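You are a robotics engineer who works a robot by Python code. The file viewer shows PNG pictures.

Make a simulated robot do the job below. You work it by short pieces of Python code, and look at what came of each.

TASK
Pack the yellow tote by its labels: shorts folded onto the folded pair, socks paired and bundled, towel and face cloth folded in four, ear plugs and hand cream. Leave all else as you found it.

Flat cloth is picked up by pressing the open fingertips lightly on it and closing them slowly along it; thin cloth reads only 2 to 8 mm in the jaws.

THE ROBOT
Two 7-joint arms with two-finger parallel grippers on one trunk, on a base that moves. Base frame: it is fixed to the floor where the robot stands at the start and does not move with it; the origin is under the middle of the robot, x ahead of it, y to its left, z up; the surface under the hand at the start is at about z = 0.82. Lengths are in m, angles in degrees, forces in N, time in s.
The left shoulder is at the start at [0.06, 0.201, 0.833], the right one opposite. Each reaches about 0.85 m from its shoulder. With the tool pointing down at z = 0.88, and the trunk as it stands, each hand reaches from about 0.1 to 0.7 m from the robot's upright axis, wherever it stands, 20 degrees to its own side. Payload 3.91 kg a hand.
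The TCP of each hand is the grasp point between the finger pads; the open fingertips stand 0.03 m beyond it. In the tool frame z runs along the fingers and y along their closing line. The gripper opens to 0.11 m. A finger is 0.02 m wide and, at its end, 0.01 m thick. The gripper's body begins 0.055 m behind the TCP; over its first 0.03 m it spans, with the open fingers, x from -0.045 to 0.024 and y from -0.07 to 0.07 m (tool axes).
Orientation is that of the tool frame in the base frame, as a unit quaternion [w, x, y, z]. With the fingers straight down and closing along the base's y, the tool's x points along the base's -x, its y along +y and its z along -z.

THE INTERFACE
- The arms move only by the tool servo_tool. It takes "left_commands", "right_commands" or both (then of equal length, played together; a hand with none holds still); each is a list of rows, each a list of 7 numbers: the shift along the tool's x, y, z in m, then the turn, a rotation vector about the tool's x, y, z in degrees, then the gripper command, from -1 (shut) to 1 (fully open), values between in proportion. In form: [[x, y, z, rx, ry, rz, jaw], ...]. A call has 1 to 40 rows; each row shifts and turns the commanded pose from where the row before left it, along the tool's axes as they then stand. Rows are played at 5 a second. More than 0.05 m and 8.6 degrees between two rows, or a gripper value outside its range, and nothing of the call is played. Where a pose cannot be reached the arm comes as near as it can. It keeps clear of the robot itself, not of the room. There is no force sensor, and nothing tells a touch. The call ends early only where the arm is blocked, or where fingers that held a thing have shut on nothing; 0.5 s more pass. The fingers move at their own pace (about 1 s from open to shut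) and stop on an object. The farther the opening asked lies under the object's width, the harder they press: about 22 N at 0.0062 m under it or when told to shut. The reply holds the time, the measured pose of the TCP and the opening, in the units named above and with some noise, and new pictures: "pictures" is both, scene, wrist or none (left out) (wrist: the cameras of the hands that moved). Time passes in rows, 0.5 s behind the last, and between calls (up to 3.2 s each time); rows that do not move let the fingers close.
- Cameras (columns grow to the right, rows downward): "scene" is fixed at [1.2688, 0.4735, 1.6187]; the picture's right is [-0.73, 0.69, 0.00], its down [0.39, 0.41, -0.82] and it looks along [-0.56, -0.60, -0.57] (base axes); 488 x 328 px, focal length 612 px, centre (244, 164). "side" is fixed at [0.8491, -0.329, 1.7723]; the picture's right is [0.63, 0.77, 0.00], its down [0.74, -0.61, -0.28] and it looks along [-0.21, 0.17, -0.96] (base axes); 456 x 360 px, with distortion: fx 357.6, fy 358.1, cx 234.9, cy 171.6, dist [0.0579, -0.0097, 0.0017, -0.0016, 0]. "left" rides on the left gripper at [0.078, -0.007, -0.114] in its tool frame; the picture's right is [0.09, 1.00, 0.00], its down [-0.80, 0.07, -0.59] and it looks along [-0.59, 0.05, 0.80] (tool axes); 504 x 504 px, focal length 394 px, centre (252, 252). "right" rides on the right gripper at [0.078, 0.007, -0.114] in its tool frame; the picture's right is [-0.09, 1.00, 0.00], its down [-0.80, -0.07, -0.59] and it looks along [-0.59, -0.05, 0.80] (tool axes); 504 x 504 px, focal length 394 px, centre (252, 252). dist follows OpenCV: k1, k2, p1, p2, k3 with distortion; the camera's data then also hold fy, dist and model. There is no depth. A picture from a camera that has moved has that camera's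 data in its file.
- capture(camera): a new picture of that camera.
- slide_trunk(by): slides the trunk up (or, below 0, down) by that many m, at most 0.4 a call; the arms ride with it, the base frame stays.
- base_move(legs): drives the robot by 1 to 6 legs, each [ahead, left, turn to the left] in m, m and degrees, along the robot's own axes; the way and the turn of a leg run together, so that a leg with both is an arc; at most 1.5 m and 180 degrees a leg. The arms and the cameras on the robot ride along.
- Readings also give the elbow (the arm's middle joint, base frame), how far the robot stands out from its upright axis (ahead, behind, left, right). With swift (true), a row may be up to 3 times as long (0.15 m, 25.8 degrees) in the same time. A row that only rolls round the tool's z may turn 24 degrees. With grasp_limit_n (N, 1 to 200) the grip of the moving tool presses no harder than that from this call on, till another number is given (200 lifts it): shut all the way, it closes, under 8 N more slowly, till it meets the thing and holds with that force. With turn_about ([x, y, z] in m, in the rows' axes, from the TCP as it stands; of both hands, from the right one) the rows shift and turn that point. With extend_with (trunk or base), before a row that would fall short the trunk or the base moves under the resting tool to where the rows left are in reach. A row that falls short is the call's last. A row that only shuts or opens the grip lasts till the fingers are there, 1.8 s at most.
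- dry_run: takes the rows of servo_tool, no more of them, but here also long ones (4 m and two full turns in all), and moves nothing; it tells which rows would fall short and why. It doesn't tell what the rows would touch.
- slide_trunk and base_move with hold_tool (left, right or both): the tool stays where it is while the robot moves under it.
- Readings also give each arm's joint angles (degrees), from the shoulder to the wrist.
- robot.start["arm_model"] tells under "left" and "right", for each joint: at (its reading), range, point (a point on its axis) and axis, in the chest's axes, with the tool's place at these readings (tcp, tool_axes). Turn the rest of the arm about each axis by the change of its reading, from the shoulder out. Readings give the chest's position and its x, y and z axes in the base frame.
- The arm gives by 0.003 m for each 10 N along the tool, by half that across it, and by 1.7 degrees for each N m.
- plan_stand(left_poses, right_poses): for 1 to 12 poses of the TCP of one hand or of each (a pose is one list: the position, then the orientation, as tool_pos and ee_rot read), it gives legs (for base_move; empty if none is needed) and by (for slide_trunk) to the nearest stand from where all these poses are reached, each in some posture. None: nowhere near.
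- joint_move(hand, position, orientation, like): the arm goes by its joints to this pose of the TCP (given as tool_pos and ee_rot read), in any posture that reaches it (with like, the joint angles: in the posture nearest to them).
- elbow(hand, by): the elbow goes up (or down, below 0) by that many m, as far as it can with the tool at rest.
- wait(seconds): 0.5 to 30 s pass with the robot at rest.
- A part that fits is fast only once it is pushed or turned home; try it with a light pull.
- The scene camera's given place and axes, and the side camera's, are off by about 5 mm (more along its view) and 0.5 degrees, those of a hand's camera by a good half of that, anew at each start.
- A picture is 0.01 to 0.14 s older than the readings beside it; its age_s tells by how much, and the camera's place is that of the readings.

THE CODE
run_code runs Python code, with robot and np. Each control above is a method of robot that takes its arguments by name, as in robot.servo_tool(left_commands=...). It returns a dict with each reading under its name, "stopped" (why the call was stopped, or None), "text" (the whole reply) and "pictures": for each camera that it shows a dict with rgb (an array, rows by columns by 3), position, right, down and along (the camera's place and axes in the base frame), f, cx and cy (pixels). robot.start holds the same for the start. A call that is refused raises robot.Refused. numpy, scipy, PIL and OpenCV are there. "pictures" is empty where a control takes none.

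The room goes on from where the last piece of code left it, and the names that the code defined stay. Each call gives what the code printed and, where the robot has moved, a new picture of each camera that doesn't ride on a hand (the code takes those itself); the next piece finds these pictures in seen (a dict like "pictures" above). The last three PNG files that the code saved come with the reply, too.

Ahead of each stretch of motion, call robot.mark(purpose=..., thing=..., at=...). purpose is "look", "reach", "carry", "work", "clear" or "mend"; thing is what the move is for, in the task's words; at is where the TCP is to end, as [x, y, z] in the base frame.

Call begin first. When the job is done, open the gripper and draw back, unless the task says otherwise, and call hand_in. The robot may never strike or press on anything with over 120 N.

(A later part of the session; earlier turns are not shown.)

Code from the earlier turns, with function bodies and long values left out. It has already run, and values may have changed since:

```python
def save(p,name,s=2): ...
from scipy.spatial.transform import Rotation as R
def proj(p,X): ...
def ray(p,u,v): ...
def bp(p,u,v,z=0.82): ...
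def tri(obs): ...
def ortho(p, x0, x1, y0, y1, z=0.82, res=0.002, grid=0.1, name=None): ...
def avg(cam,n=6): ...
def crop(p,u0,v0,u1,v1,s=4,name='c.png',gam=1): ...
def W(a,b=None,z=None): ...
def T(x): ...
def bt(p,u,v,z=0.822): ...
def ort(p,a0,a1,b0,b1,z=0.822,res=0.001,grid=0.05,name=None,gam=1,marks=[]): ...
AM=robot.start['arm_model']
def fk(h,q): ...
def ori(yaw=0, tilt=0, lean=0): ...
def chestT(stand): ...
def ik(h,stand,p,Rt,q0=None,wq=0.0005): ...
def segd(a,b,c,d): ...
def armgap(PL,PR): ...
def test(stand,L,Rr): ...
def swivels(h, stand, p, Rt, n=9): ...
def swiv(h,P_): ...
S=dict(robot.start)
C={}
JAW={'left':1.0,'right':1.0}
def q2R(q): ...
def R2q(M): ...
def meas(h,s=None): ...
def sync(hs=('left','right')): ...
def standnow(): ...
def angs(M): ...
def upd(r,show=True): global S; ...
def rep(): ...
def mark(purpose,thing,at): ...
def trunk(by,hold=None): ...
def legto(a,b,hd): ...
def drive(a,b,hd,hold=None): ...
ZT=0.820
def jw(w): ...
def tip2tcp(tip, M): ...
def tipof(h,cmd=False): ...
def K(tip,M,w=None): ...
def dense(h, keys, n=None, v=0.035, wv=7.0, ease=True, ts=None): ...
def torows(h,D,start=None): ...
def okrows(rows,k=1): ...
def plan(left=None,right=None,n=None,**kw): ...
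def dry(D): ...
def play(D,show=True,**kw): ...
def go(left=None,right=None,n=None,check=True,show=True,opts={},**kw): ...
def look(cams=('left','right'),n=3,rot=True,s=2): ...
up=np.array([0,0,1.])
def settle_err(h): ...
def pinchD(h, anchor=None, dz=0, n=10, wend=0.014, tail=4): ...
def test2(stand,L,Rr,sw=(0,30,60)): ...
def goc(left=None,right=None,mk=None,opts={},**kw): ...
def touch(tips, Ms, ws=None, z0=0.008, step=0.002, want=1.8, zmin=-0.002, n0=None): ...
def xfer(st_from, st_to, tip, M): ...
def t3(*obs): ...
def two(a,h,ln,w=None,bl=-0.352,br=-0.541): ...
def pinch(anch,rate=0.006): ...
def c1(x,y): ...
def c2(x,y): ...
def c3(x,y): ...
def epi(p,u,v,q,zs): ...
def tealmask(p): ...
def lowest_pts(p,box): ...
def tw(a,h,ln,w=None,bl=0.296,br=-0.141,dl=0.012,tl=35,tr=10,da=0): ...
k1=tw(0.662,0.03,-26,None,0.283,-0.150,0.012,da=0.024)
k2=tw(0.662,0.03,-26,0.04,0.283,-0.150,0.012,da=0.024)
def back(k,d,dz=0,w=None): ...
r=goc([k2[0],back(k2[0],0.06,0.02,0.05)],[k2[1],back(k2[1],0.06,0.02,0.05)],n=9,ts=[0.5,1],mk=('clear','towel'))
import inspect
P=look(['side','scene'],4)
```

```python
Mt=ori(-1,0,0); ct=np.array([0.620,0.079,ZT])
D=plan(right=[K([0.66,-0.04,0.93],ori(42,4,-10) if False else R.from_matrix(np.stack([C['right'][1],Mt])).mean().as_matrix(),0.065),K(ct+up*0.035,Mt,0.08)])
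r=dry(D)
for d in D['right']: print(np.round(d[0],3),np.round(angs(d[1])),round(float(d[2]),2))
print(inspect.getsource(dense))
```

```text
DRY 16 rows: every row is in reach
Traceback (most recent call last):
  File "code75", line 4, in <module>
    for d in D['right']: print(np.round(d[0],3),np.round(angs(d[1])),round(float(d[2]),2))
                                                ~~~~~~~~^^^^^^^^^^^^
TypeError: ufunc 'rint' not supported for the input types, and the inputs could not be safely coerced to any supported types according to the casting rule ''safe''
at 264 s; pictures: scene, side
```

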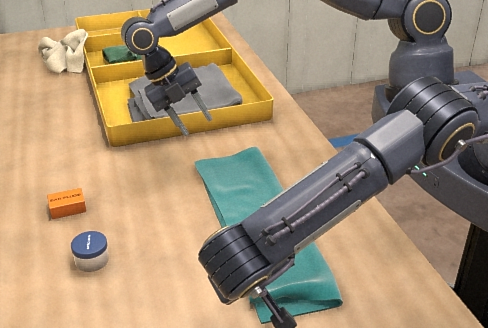

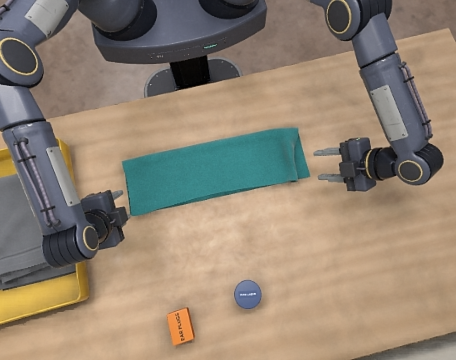

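```python
for d in D['right']: print(np.round(d[0],3),angs(d[1]),round(float(d[2]),2))
```

```text
[ 0.7   -0.162  0.952] z=[-0.43  0.18 -0.89] y=[-0.9   0.02  0.44] -0.08
[ 0.697 -0.153  0.954] z=[-0.41  0.18 -0.9 ] y=[-0.9   0.09  0.43] -0.06
[ 0.693 -0.136  0.956] z=[-0.37  0.19 -0.91] y=[-0.89  0.19  0.41] -0.02
[ 0.688 -0.118  0.957] z=[-0.34  0.2  -0.92] y=[-0.87  0.31  0.39] 0.02
[ 0.683 -0.1    0.958] z=[-0.3   0.2  -0.93] y=[-0.83  0.42  0.36] 0.06
[ 0.677 -0.082  0.959] z=[-0.26  0.2  -0.94] y=[-0.79  0.53  0.33] 0.1
[ 0.671 -0.064  0.959] z=[-0.22  0.19 -0.96] y=[-0.73  0.62  0.29] 0.14
[ 0.666 -0.045  0.959] z=[-0.18  0.18 -0.97] y=[-0.65  0.71  0.26] 0.18
[ 0.659 -0.027  0.957] z=[-0.15  0.16 -0.98] y=[-0.57  0.79  0.22] 0.22
[ 0.653 -0.008  0.95 ] z=[-0.12  0.14 -0.98] y=[-0.48  0.86  0.18] 0.26
[0.646 0.01  0.94 ] z=[-0.08  0.12 -0.99] y=[-0.38  0.91  0.14] 0.31
[0.639 0.029 0.927] z=[-0.06  0.09 -0.99] y=[-0.28  0.96  0.1 ] 0.35
[0.632 0.048 0.912] z=[-0.03  0.06 -1.  ] y=[-0.17  0.98  0.06] 0.39
[0.626 0.065 0.898] z=[-0.01  0.03 -1.  ] y=[-0.07  1.    0.03] 0.42
[0.621 0.075 0.888] z=[-0.    0.01 -1.  ] y=[-0.    1.    0.01] 0.45
[0.62  0.079 0.885] z=[-0.  0. -1.] y=[ 0.02  1.   -0.  ] 0.45
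at 264 s; pictures: none, as the robot has not moved
```

```python
mark('reach','towel',ct+up*0.032)
play(D)
touch({'right':ct},{'right':Mt},{'right':0.08},z0=0.001,n0=4)
P=look(['right','left','side'],2)
```

```text
L [0.7194 0.3362 0.9531] z=[-0.36 -0.57 -0.74] y=[ 0.9  -0.   -0.44] err mm [ 1.1  1.5 -0.3] grip 0.0491 q [ 14  70  -8  35  16 101 -96]
R [0.621  0.0799 0.8856] z=[ 0. -0. -1.] y=[ 0.02  1.   -0.  ] err mm [1.  0.9 0.6] grip 0.0793 q [-32  63 -14  88  -9  39  33]
stand [0.135 0.082 0.08  0.299] t 267.6
{'right': 0.001} {'right': 4.1}
at 269 s; pictures: scene, side, right.png, left.png, side.png
```

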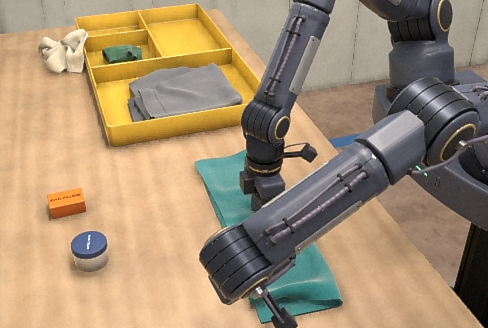

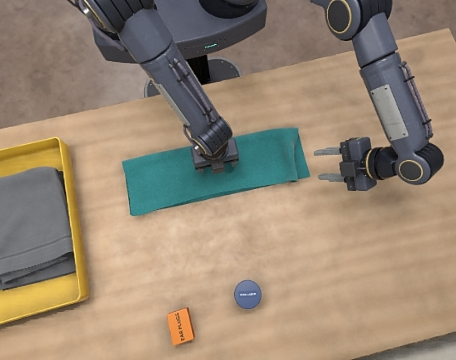

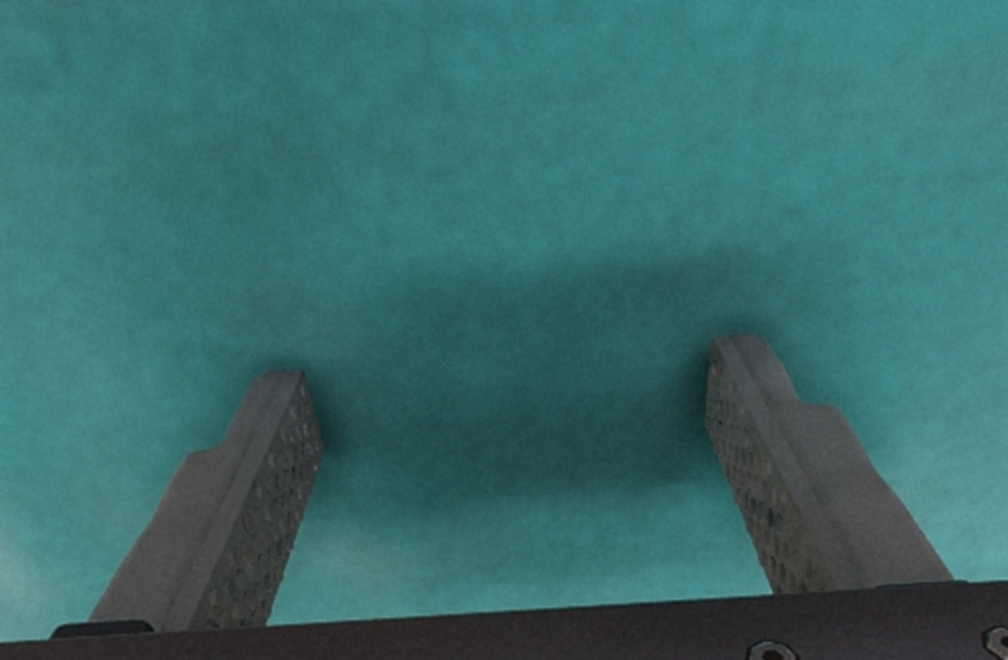

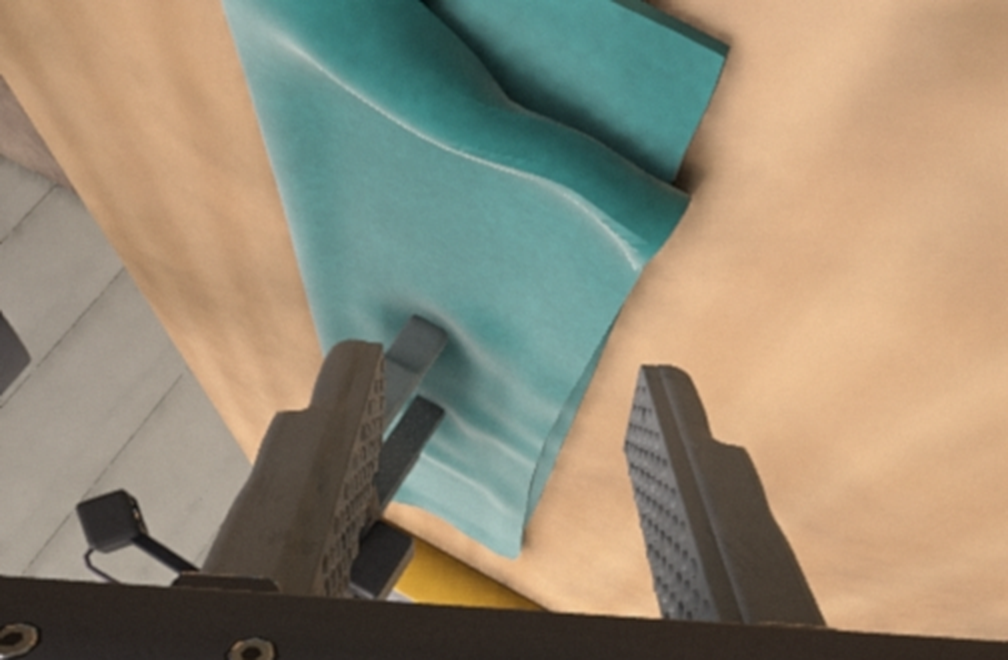

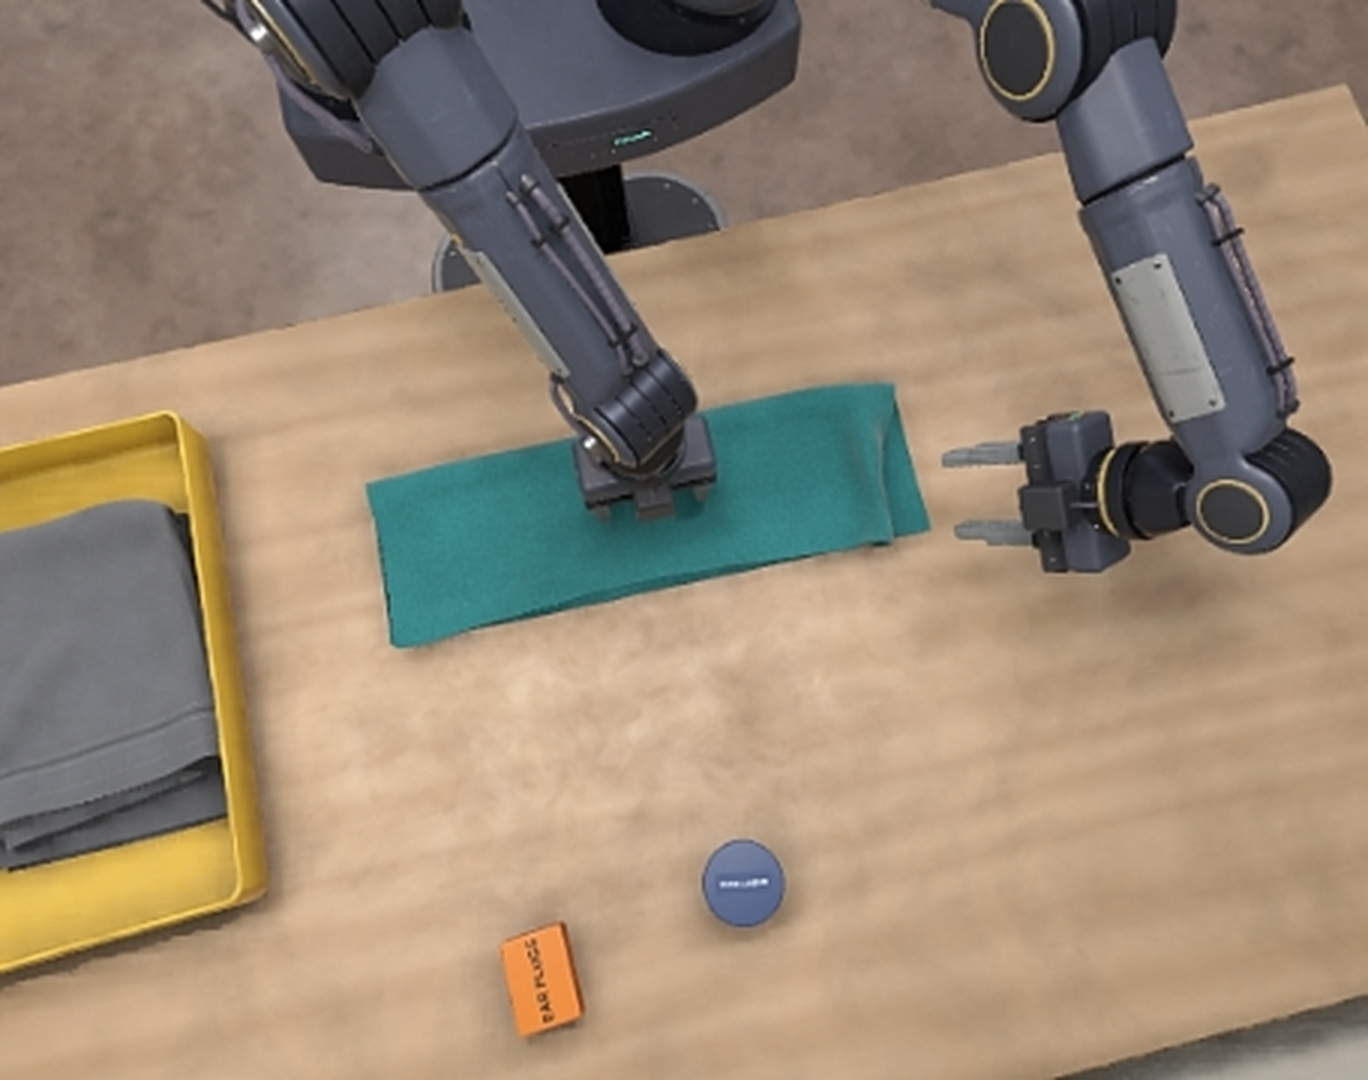

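```python
def pinch(anch,rate=0.006,dz=0.0):
    zc={h:C[h][0][2]+dz for h in anch}
    for att in range(4):
        w=max((JAW[h]+1)*0.055 for h in anch); n=max(1,int(round((w-0.014)/rate)))
        D={h:pinchD(h,anch[h],zc[h]-C[h][0][2],n=n) if w>0.017 else [(C[h][0]+up*(zc[h]-C[h][0][2]),C[h][1],-1.0)]*3 for h in anch}
        r=robot.servo_tool(**{h+'_commands':torows(h,d) for h,d in D.items()}); upd(r,False)
        if not r['stopped']:
            for h,d in D.items(): C[h]=d[-1][:2]; JAW[h]=-1.0
            break
        sync(list(anch))
        for h in anch: JAW[h]=jw(S[h+'_grip_width']); zc[h]=max(zc[h],C[h][0][2]-0.002)
        if max(S[h+'_grip_width'] for h in anch)<0.003: 
            for h in anch: JAW[h]=-1.0
            break
    rep()
mark('work','towel',C['right'][0])
pinch({'right':None},dz=0.001)
P=look(['right','left','side'],2)
```

```text
L [0.7192 0.3362 0.9532] z=[-0.36 -0.57 -0.74] y=[ 0.9  -0.   -0.44] err mm [ 0.9  1.5 -0.2] grip 0.0491 q [ 14  70  -8  34  16 101 -96]
R [0.6223 0.0799 0.8563] z=[ 0. -0. -1.] y=[ 0.02  1.   -0.  ] err mm [2.3 0.9 4.3] grip 0.0125 q [-31  67 -15  86  -9  36  33]
stand [0.135 0.082 0.08  0.299] t 272.9
at 273 s; pictures: scene, side, right.png, left.png, side.png
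```

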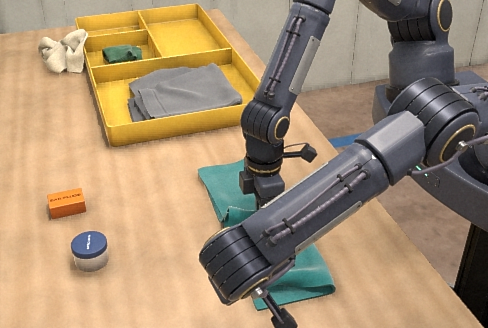

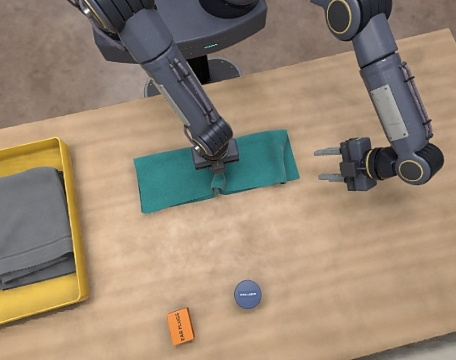

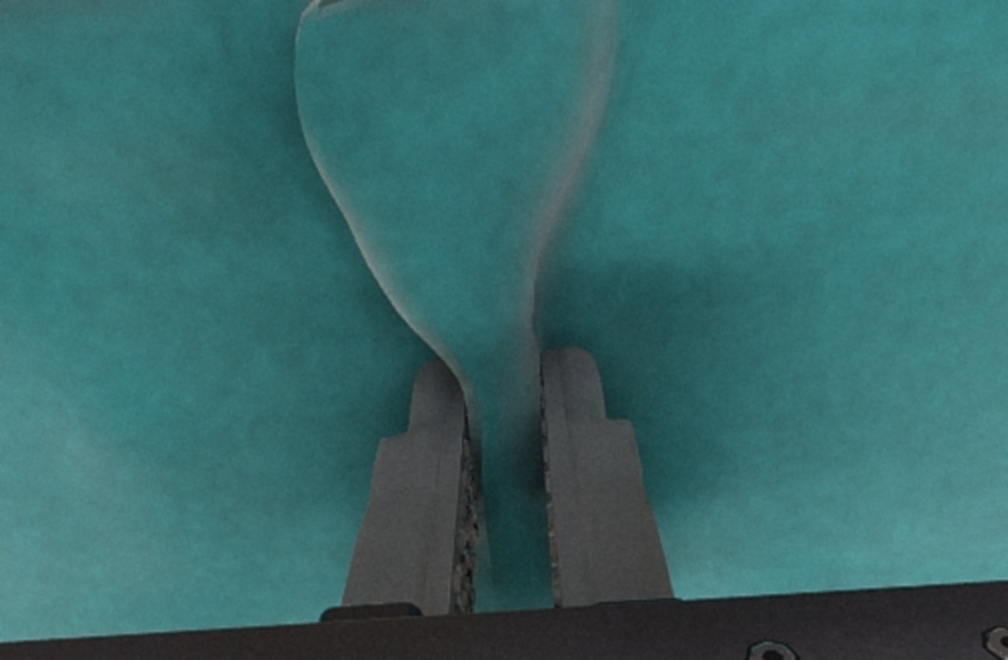

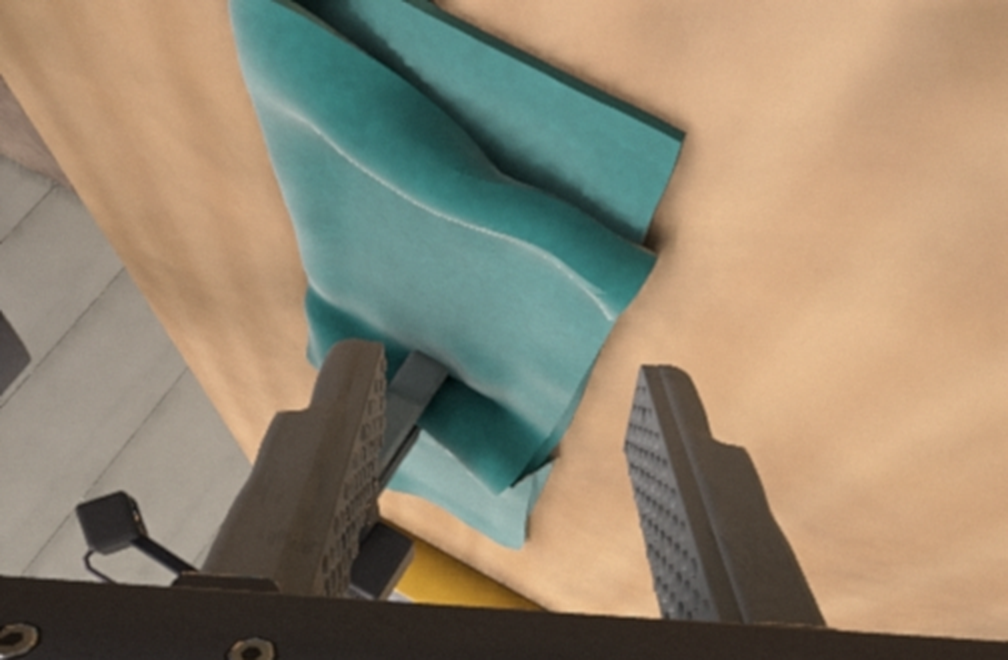

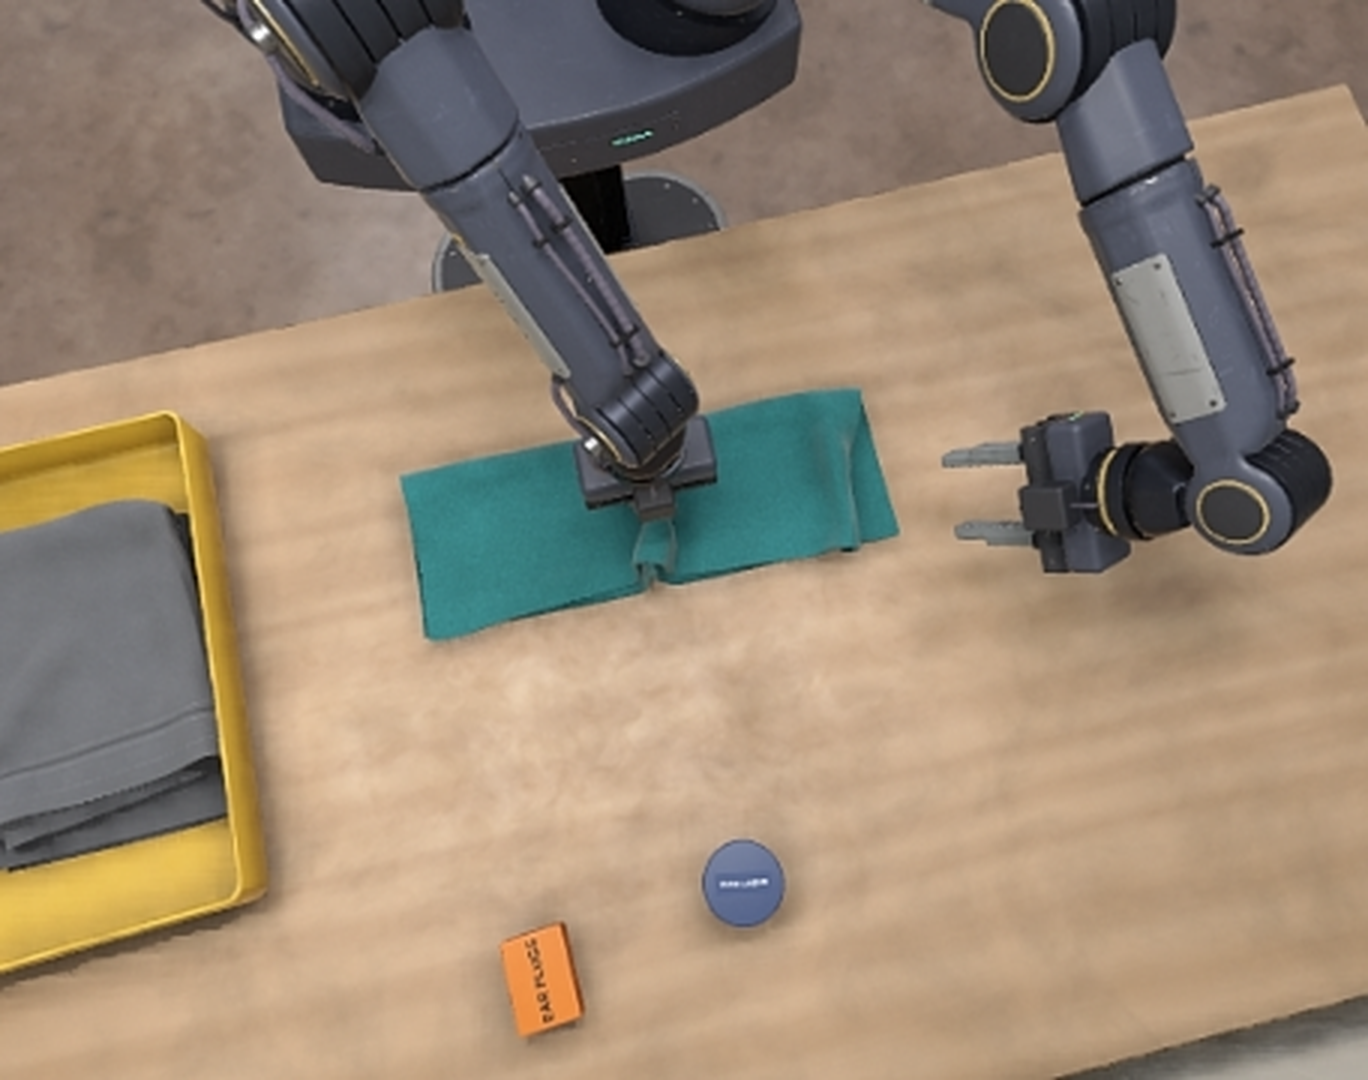

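```python
r=goc(None,[K([0.620,0.079,0.93],Mt),K([0.612,0.070,1.04],ori(-0.5,0,0)),K([0.58,0.02,1.125],ori(0,0,0))],mk=('work','towel'),n=16)
P=look(['left','side','scene'],2)
```

```text
DRY 16 rows: every row is in reach
L [0.7194 0.3358 0.9531] z=[-0.36 -0.57 -0.74] y=[ 0.9  -0.   -0.44] err mm [ 1.1  1.2 -0.3] grip 0.0491 q [ 14  70  -8  34  17 101 -96]
R [0.5805 0.0207 1.1553] z=[ 0. -0. -1.] y=[ 0.01  1.   -0.  ] err mm [0.5 0.7 0.3] grip 0.0117 q [-41  28 -16  88 -11  74  30]
stand [0.135 0.082 0.08  0.299] t 276.5
at 277 s; pictures: scene, side, left.png, side.png, scene.png
```

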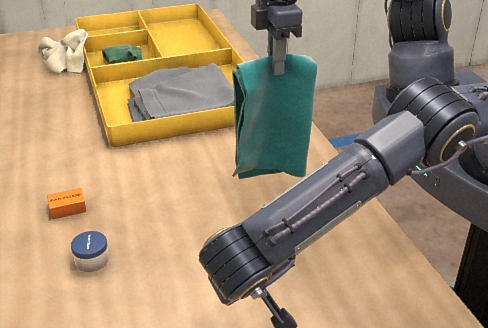

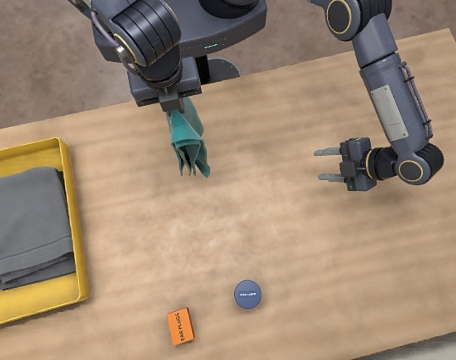

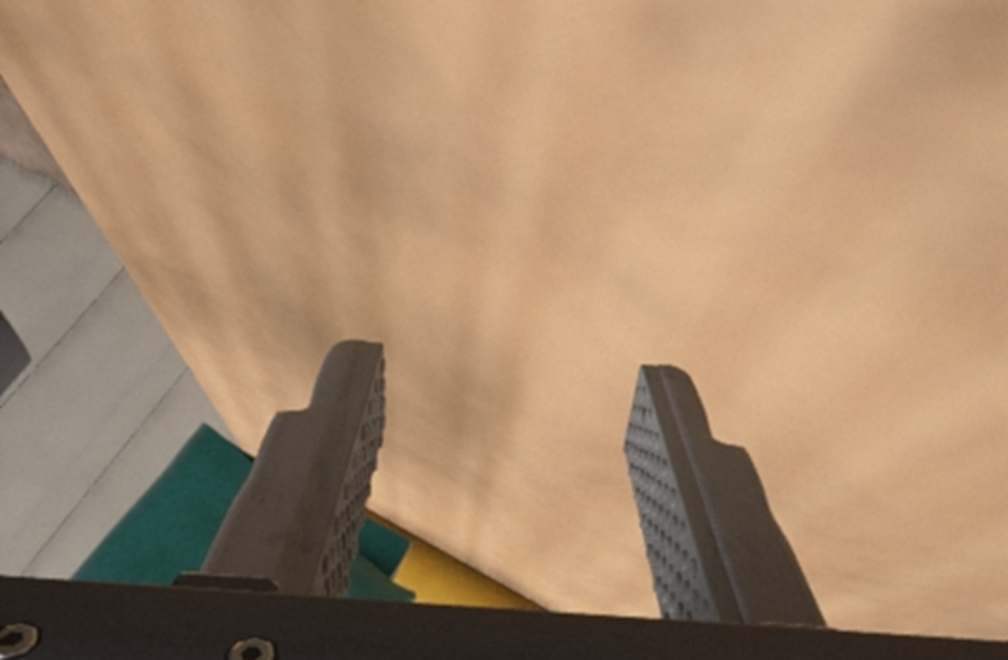

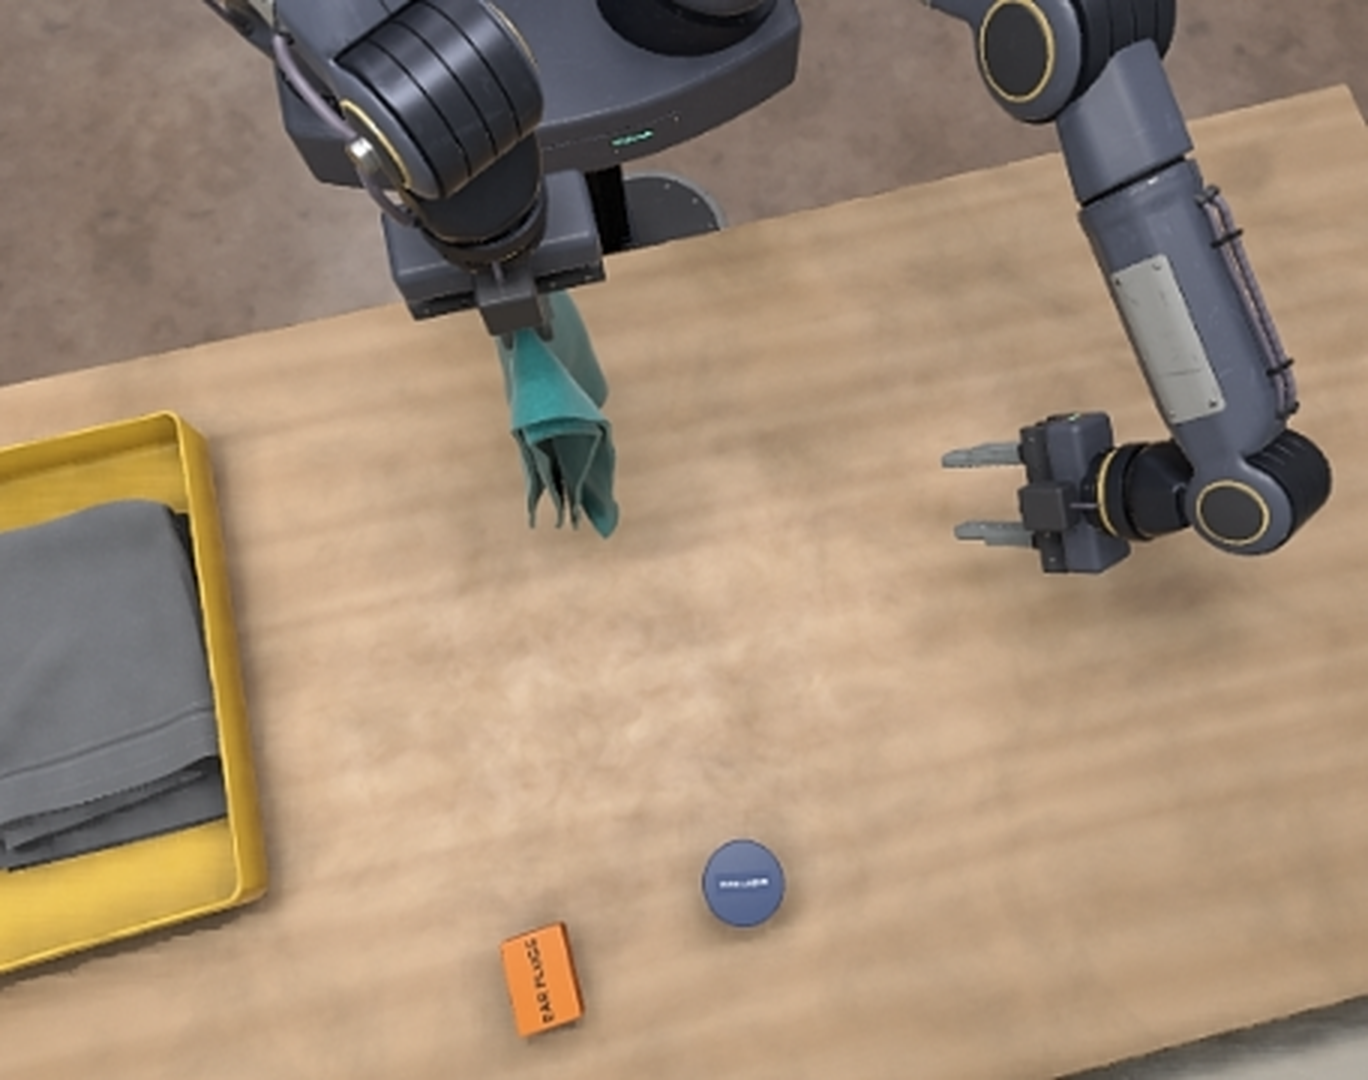

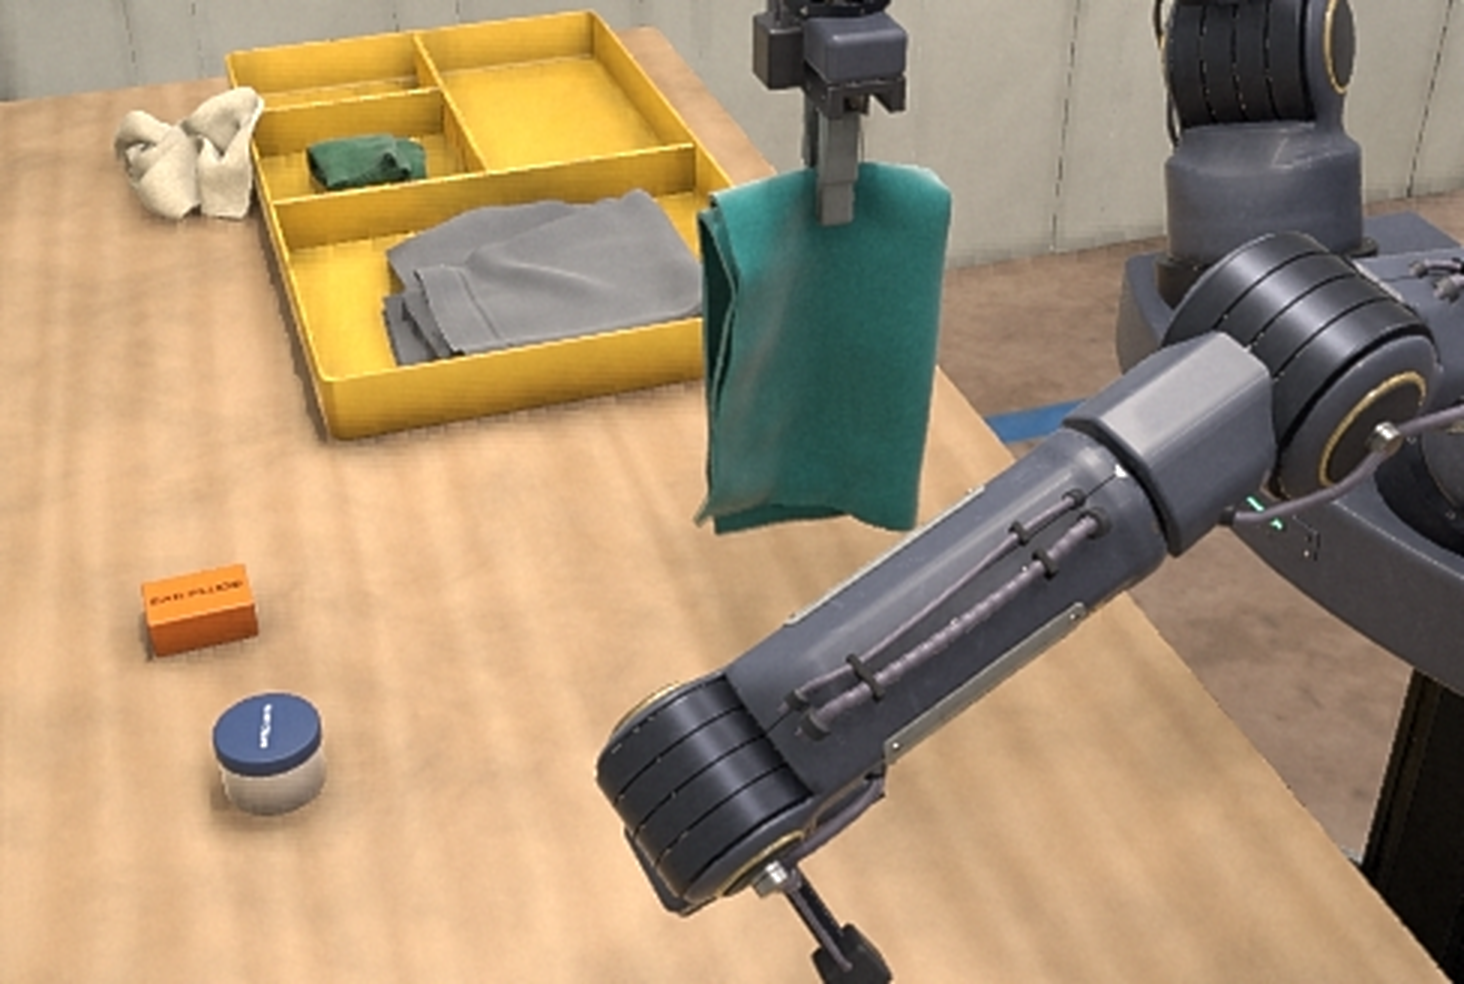

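```python
P=look(['left','side','scene'],4)
crop(P['scene'],220,130,330,190,9,'c1.png',0.8)
crop(P['side'],155,95,225,185,9,'c2.png',0.8)
crop(P['scene'],25,15,105,85,12,'c3.png',1.2)
t3((P['scene'],232.5,174),(P['side'],203,179))
t3((P['scene'],238.5,177.5),(P['side'],192,176))
```

```text
[0.6698 0.0413 0.9269] [[-0.9, 0.3], [-0.1, -0.7]]
[0.648  0.0152 0.8962] [[-0.2, 0.1], [-0.0, -0.2]]
at 279 s; pictures: c1.png, c2.png, c3.png
```

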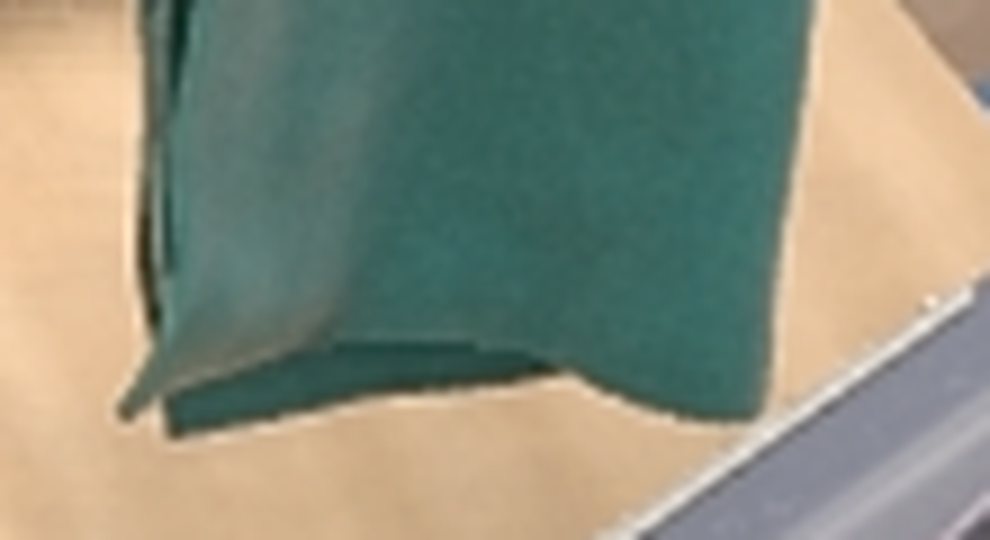

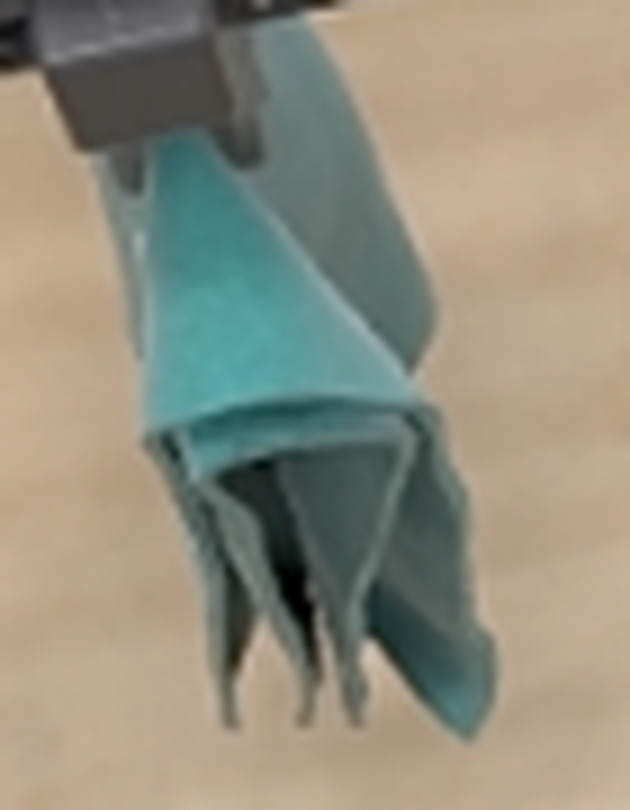

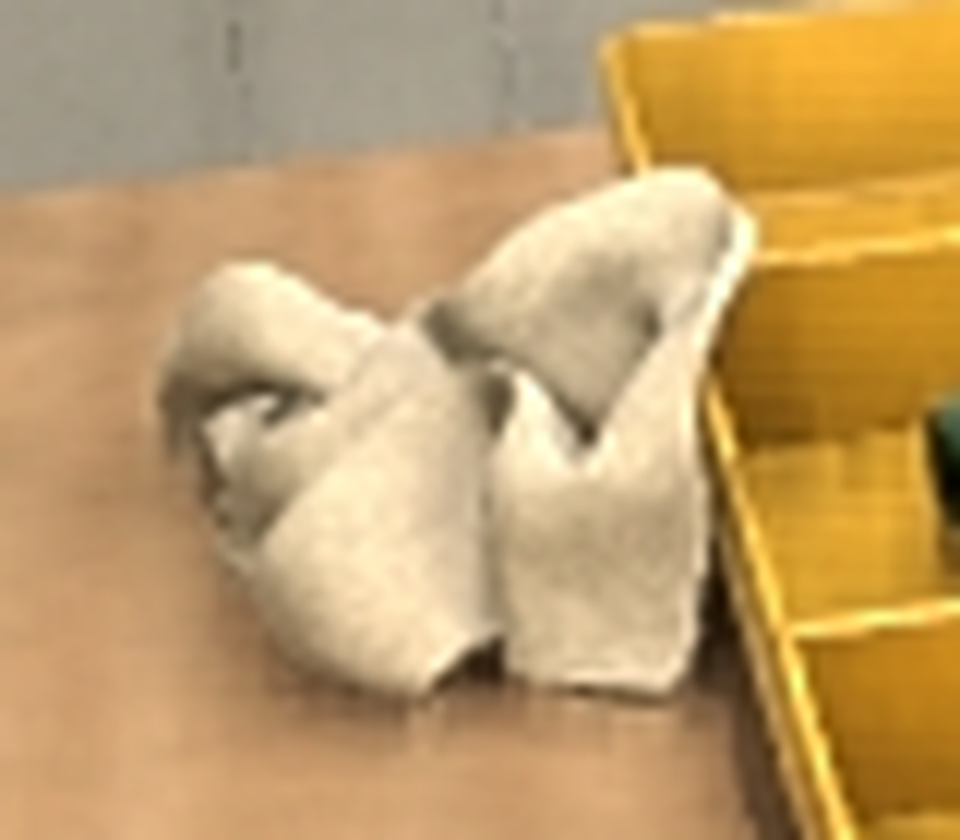

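```python
st=(0.20,-0.62,0,0.299)
lay=[([0.562,-0.99,1.065],0),([0.562,-0.935,1.01],-8),([0.562,-0.87,0.955],-16),([0.562,-0.80,0.895],-26),([0.562,-0.735,0.862],-33)]
for t,l in lay:
    k=K(t,ori(0,0,l)); s=swivels('right',st,k[0],k[1],5)
    print(t,[(int(x[0]),np.round(x[1]).astype(int).tolist()) for x in s][1:4])
print(AM['right']['range'])
```

```text
[0.562, -0.99, 1.065] [(20, [9, 6, -10, 107, -20, 62, -10]), (40, [83, 16, 76, 107, -38, 70, 6]), (60, [87, 31, 92, 107, -52, 82, 18])]
[0.562, -0.935, 1.01] [(20, [3, 11, -5, 119, -35, 52, 15]), (40, [59, 20, 61, 119, -52, 64, 30]), (60, [70, 36, 82, 119, -64, 79, 40])]
[0.562, -0.87, 0.955] [(20, [-6, 25, 0, 124, -51, 49, 46]), (40, [28, 31, 41, 124, -65, 64, 58]), (60, [45, 45, 65, 124, -76, 82, 64])]
[0.562, -0.8, 0.895] [(20, [-18, 46, 2, 119, -60, 53, 73]), (40, [3, 50, 27, 119, -73, 70, 81]), (60, [19, 60, 48, 119, -83, 87, 85])]
[0.562, -0.735, 0.862] [(20, [-28, 61, 3, 109, -56, 60, 81]), (40, [-11, 64, 23, 109, -70, 75, 89]), (60, [3, 73, 41, 109, -81, 92, 93])]
[[-129.0, 129.0], [-84.0, 118.0], [-147.0, 147.0], [2.0, 152.0], [-164.0, 164.0], [-115.0, 115.0], [-172.0, 172.0]]
at 279 s; pictures: none, as the robot has not moved
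```

```python
mark('carry','towel',[0.645,-0.68,1.155])
drive(0.20,-0.62,0)
P=look(['left','right','scene'],2)
```

```text
leg [ 0.065 -0.702 -0.08 ]
L [ 0.7834 -0.361   0.9531] z=[-0.36 -0.57 -0.74] y=[ 0.9   0.   -0.44] err mm [0. 0. 0.] grip 0.0491 q [ 14  70  -8  34  16 101 -96]
R [ 0.6442 -0.6763  1.1551] z=[ 0. -0. -1.] y=[-0.  1. -0.] err mm [0. 0. 0.] grip 0.0117 q [-40  28 -16  88 -11  74  30]
stand [ 0.198 -0.619 -0.12   0.299] t 283.0
at 284 s; pictures: scene, side, left.png, right.png, scene.png
```

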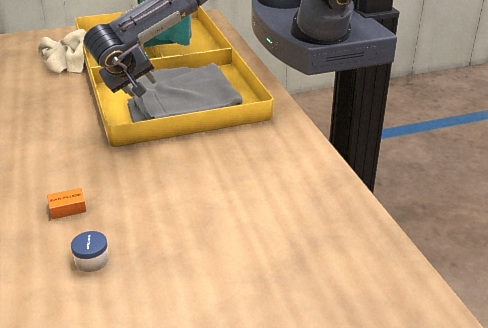

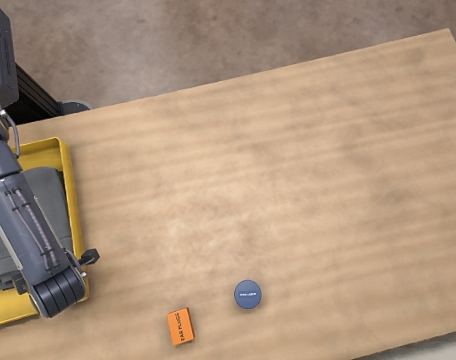

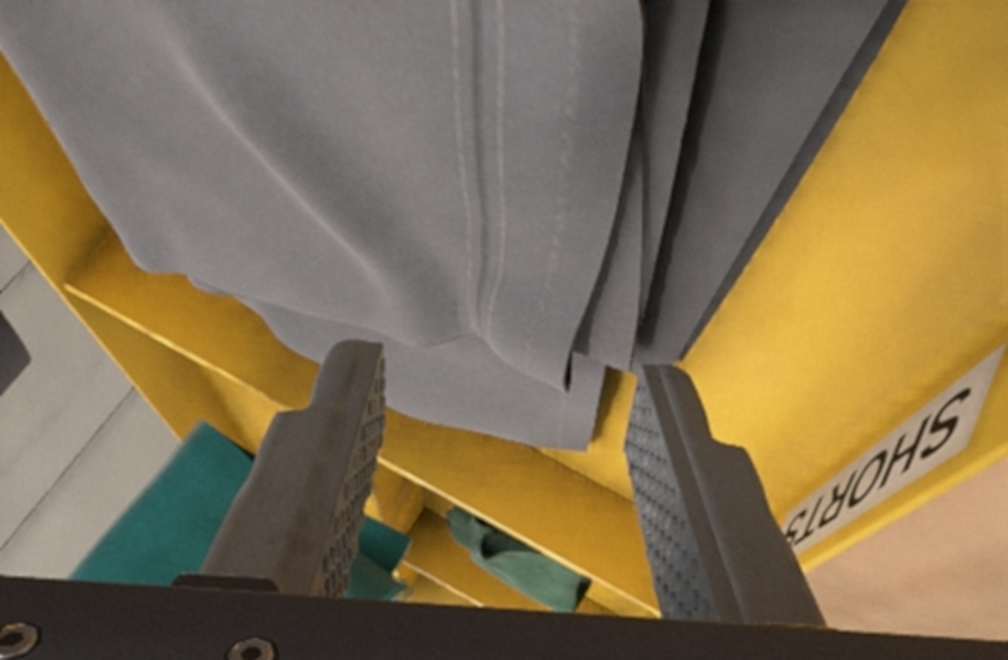

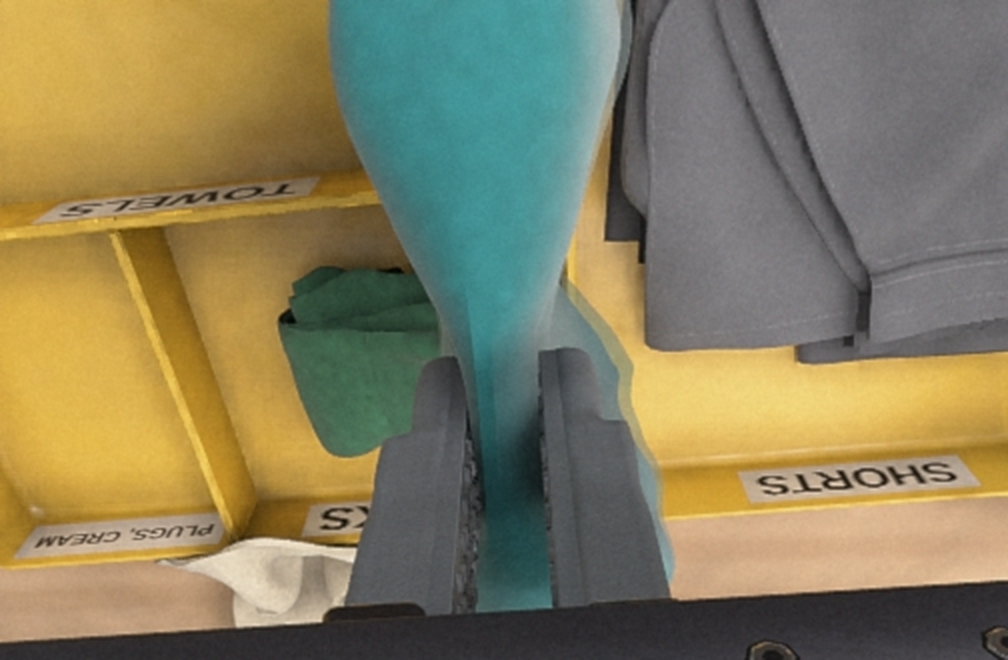

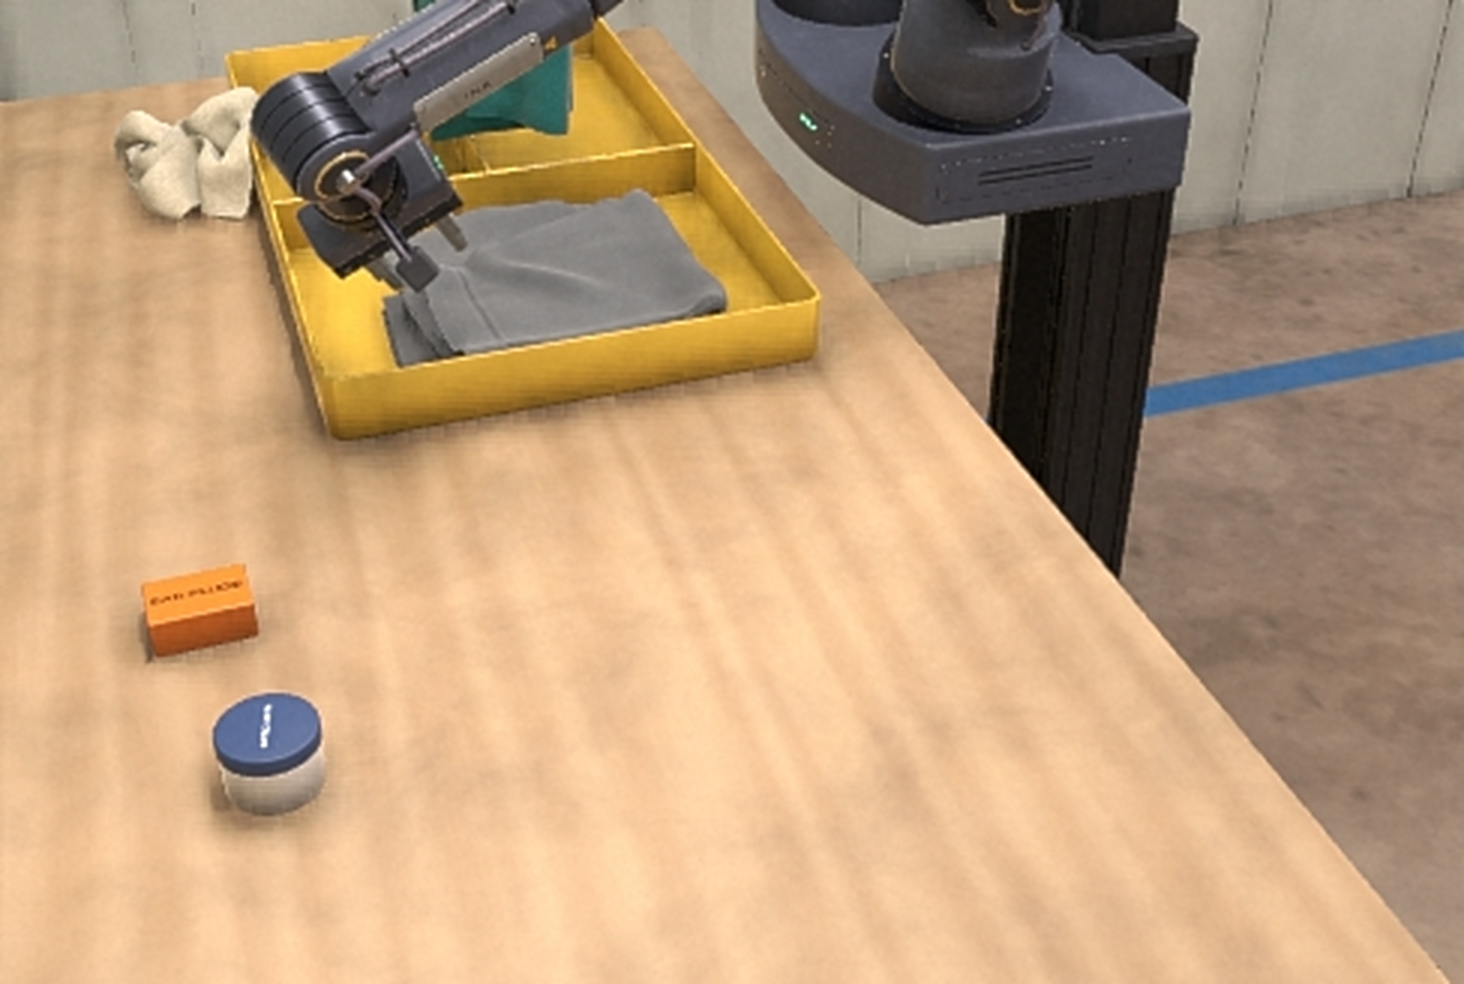

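```python
M0=ori(0,0,0)
r=goc(None,[K([0.585,-0.80,1.125],M0),K([0.563,-0.93,1.105],M0),K([0.561,-0.985,1.07],M0)],mk=('carry','towel'),n=16)
P=look(['right','scene'],1)
crop(P['scene'],110,0,240,70,8,'c1.png')
```

```text
DRY 16 rows: every row is in reach
L [ 0.7834 -0.3622  0.9534] z=[-0.36 -0.57 -0.74] y=[ 0.9  -0.   -0.44] err mm [ 0.  -1.2  0.3] grip 0.0491 q [ 14  70  -8  34  17 101 -96]
R [ 0.561  -0.9855  1.0991] z=[ 0.  0. -1.] y=[-0.  1.  0.] err mm [ 0.  -0.5 -0.9] grip 0.0117 q [-14   5 -34 108 -18  62 -12]
stand [ 0.198 -0.618 -0.12   0.299] t 290.7
at 291 s; pictures: scene, side, right.png, scene.png, c1.png
```

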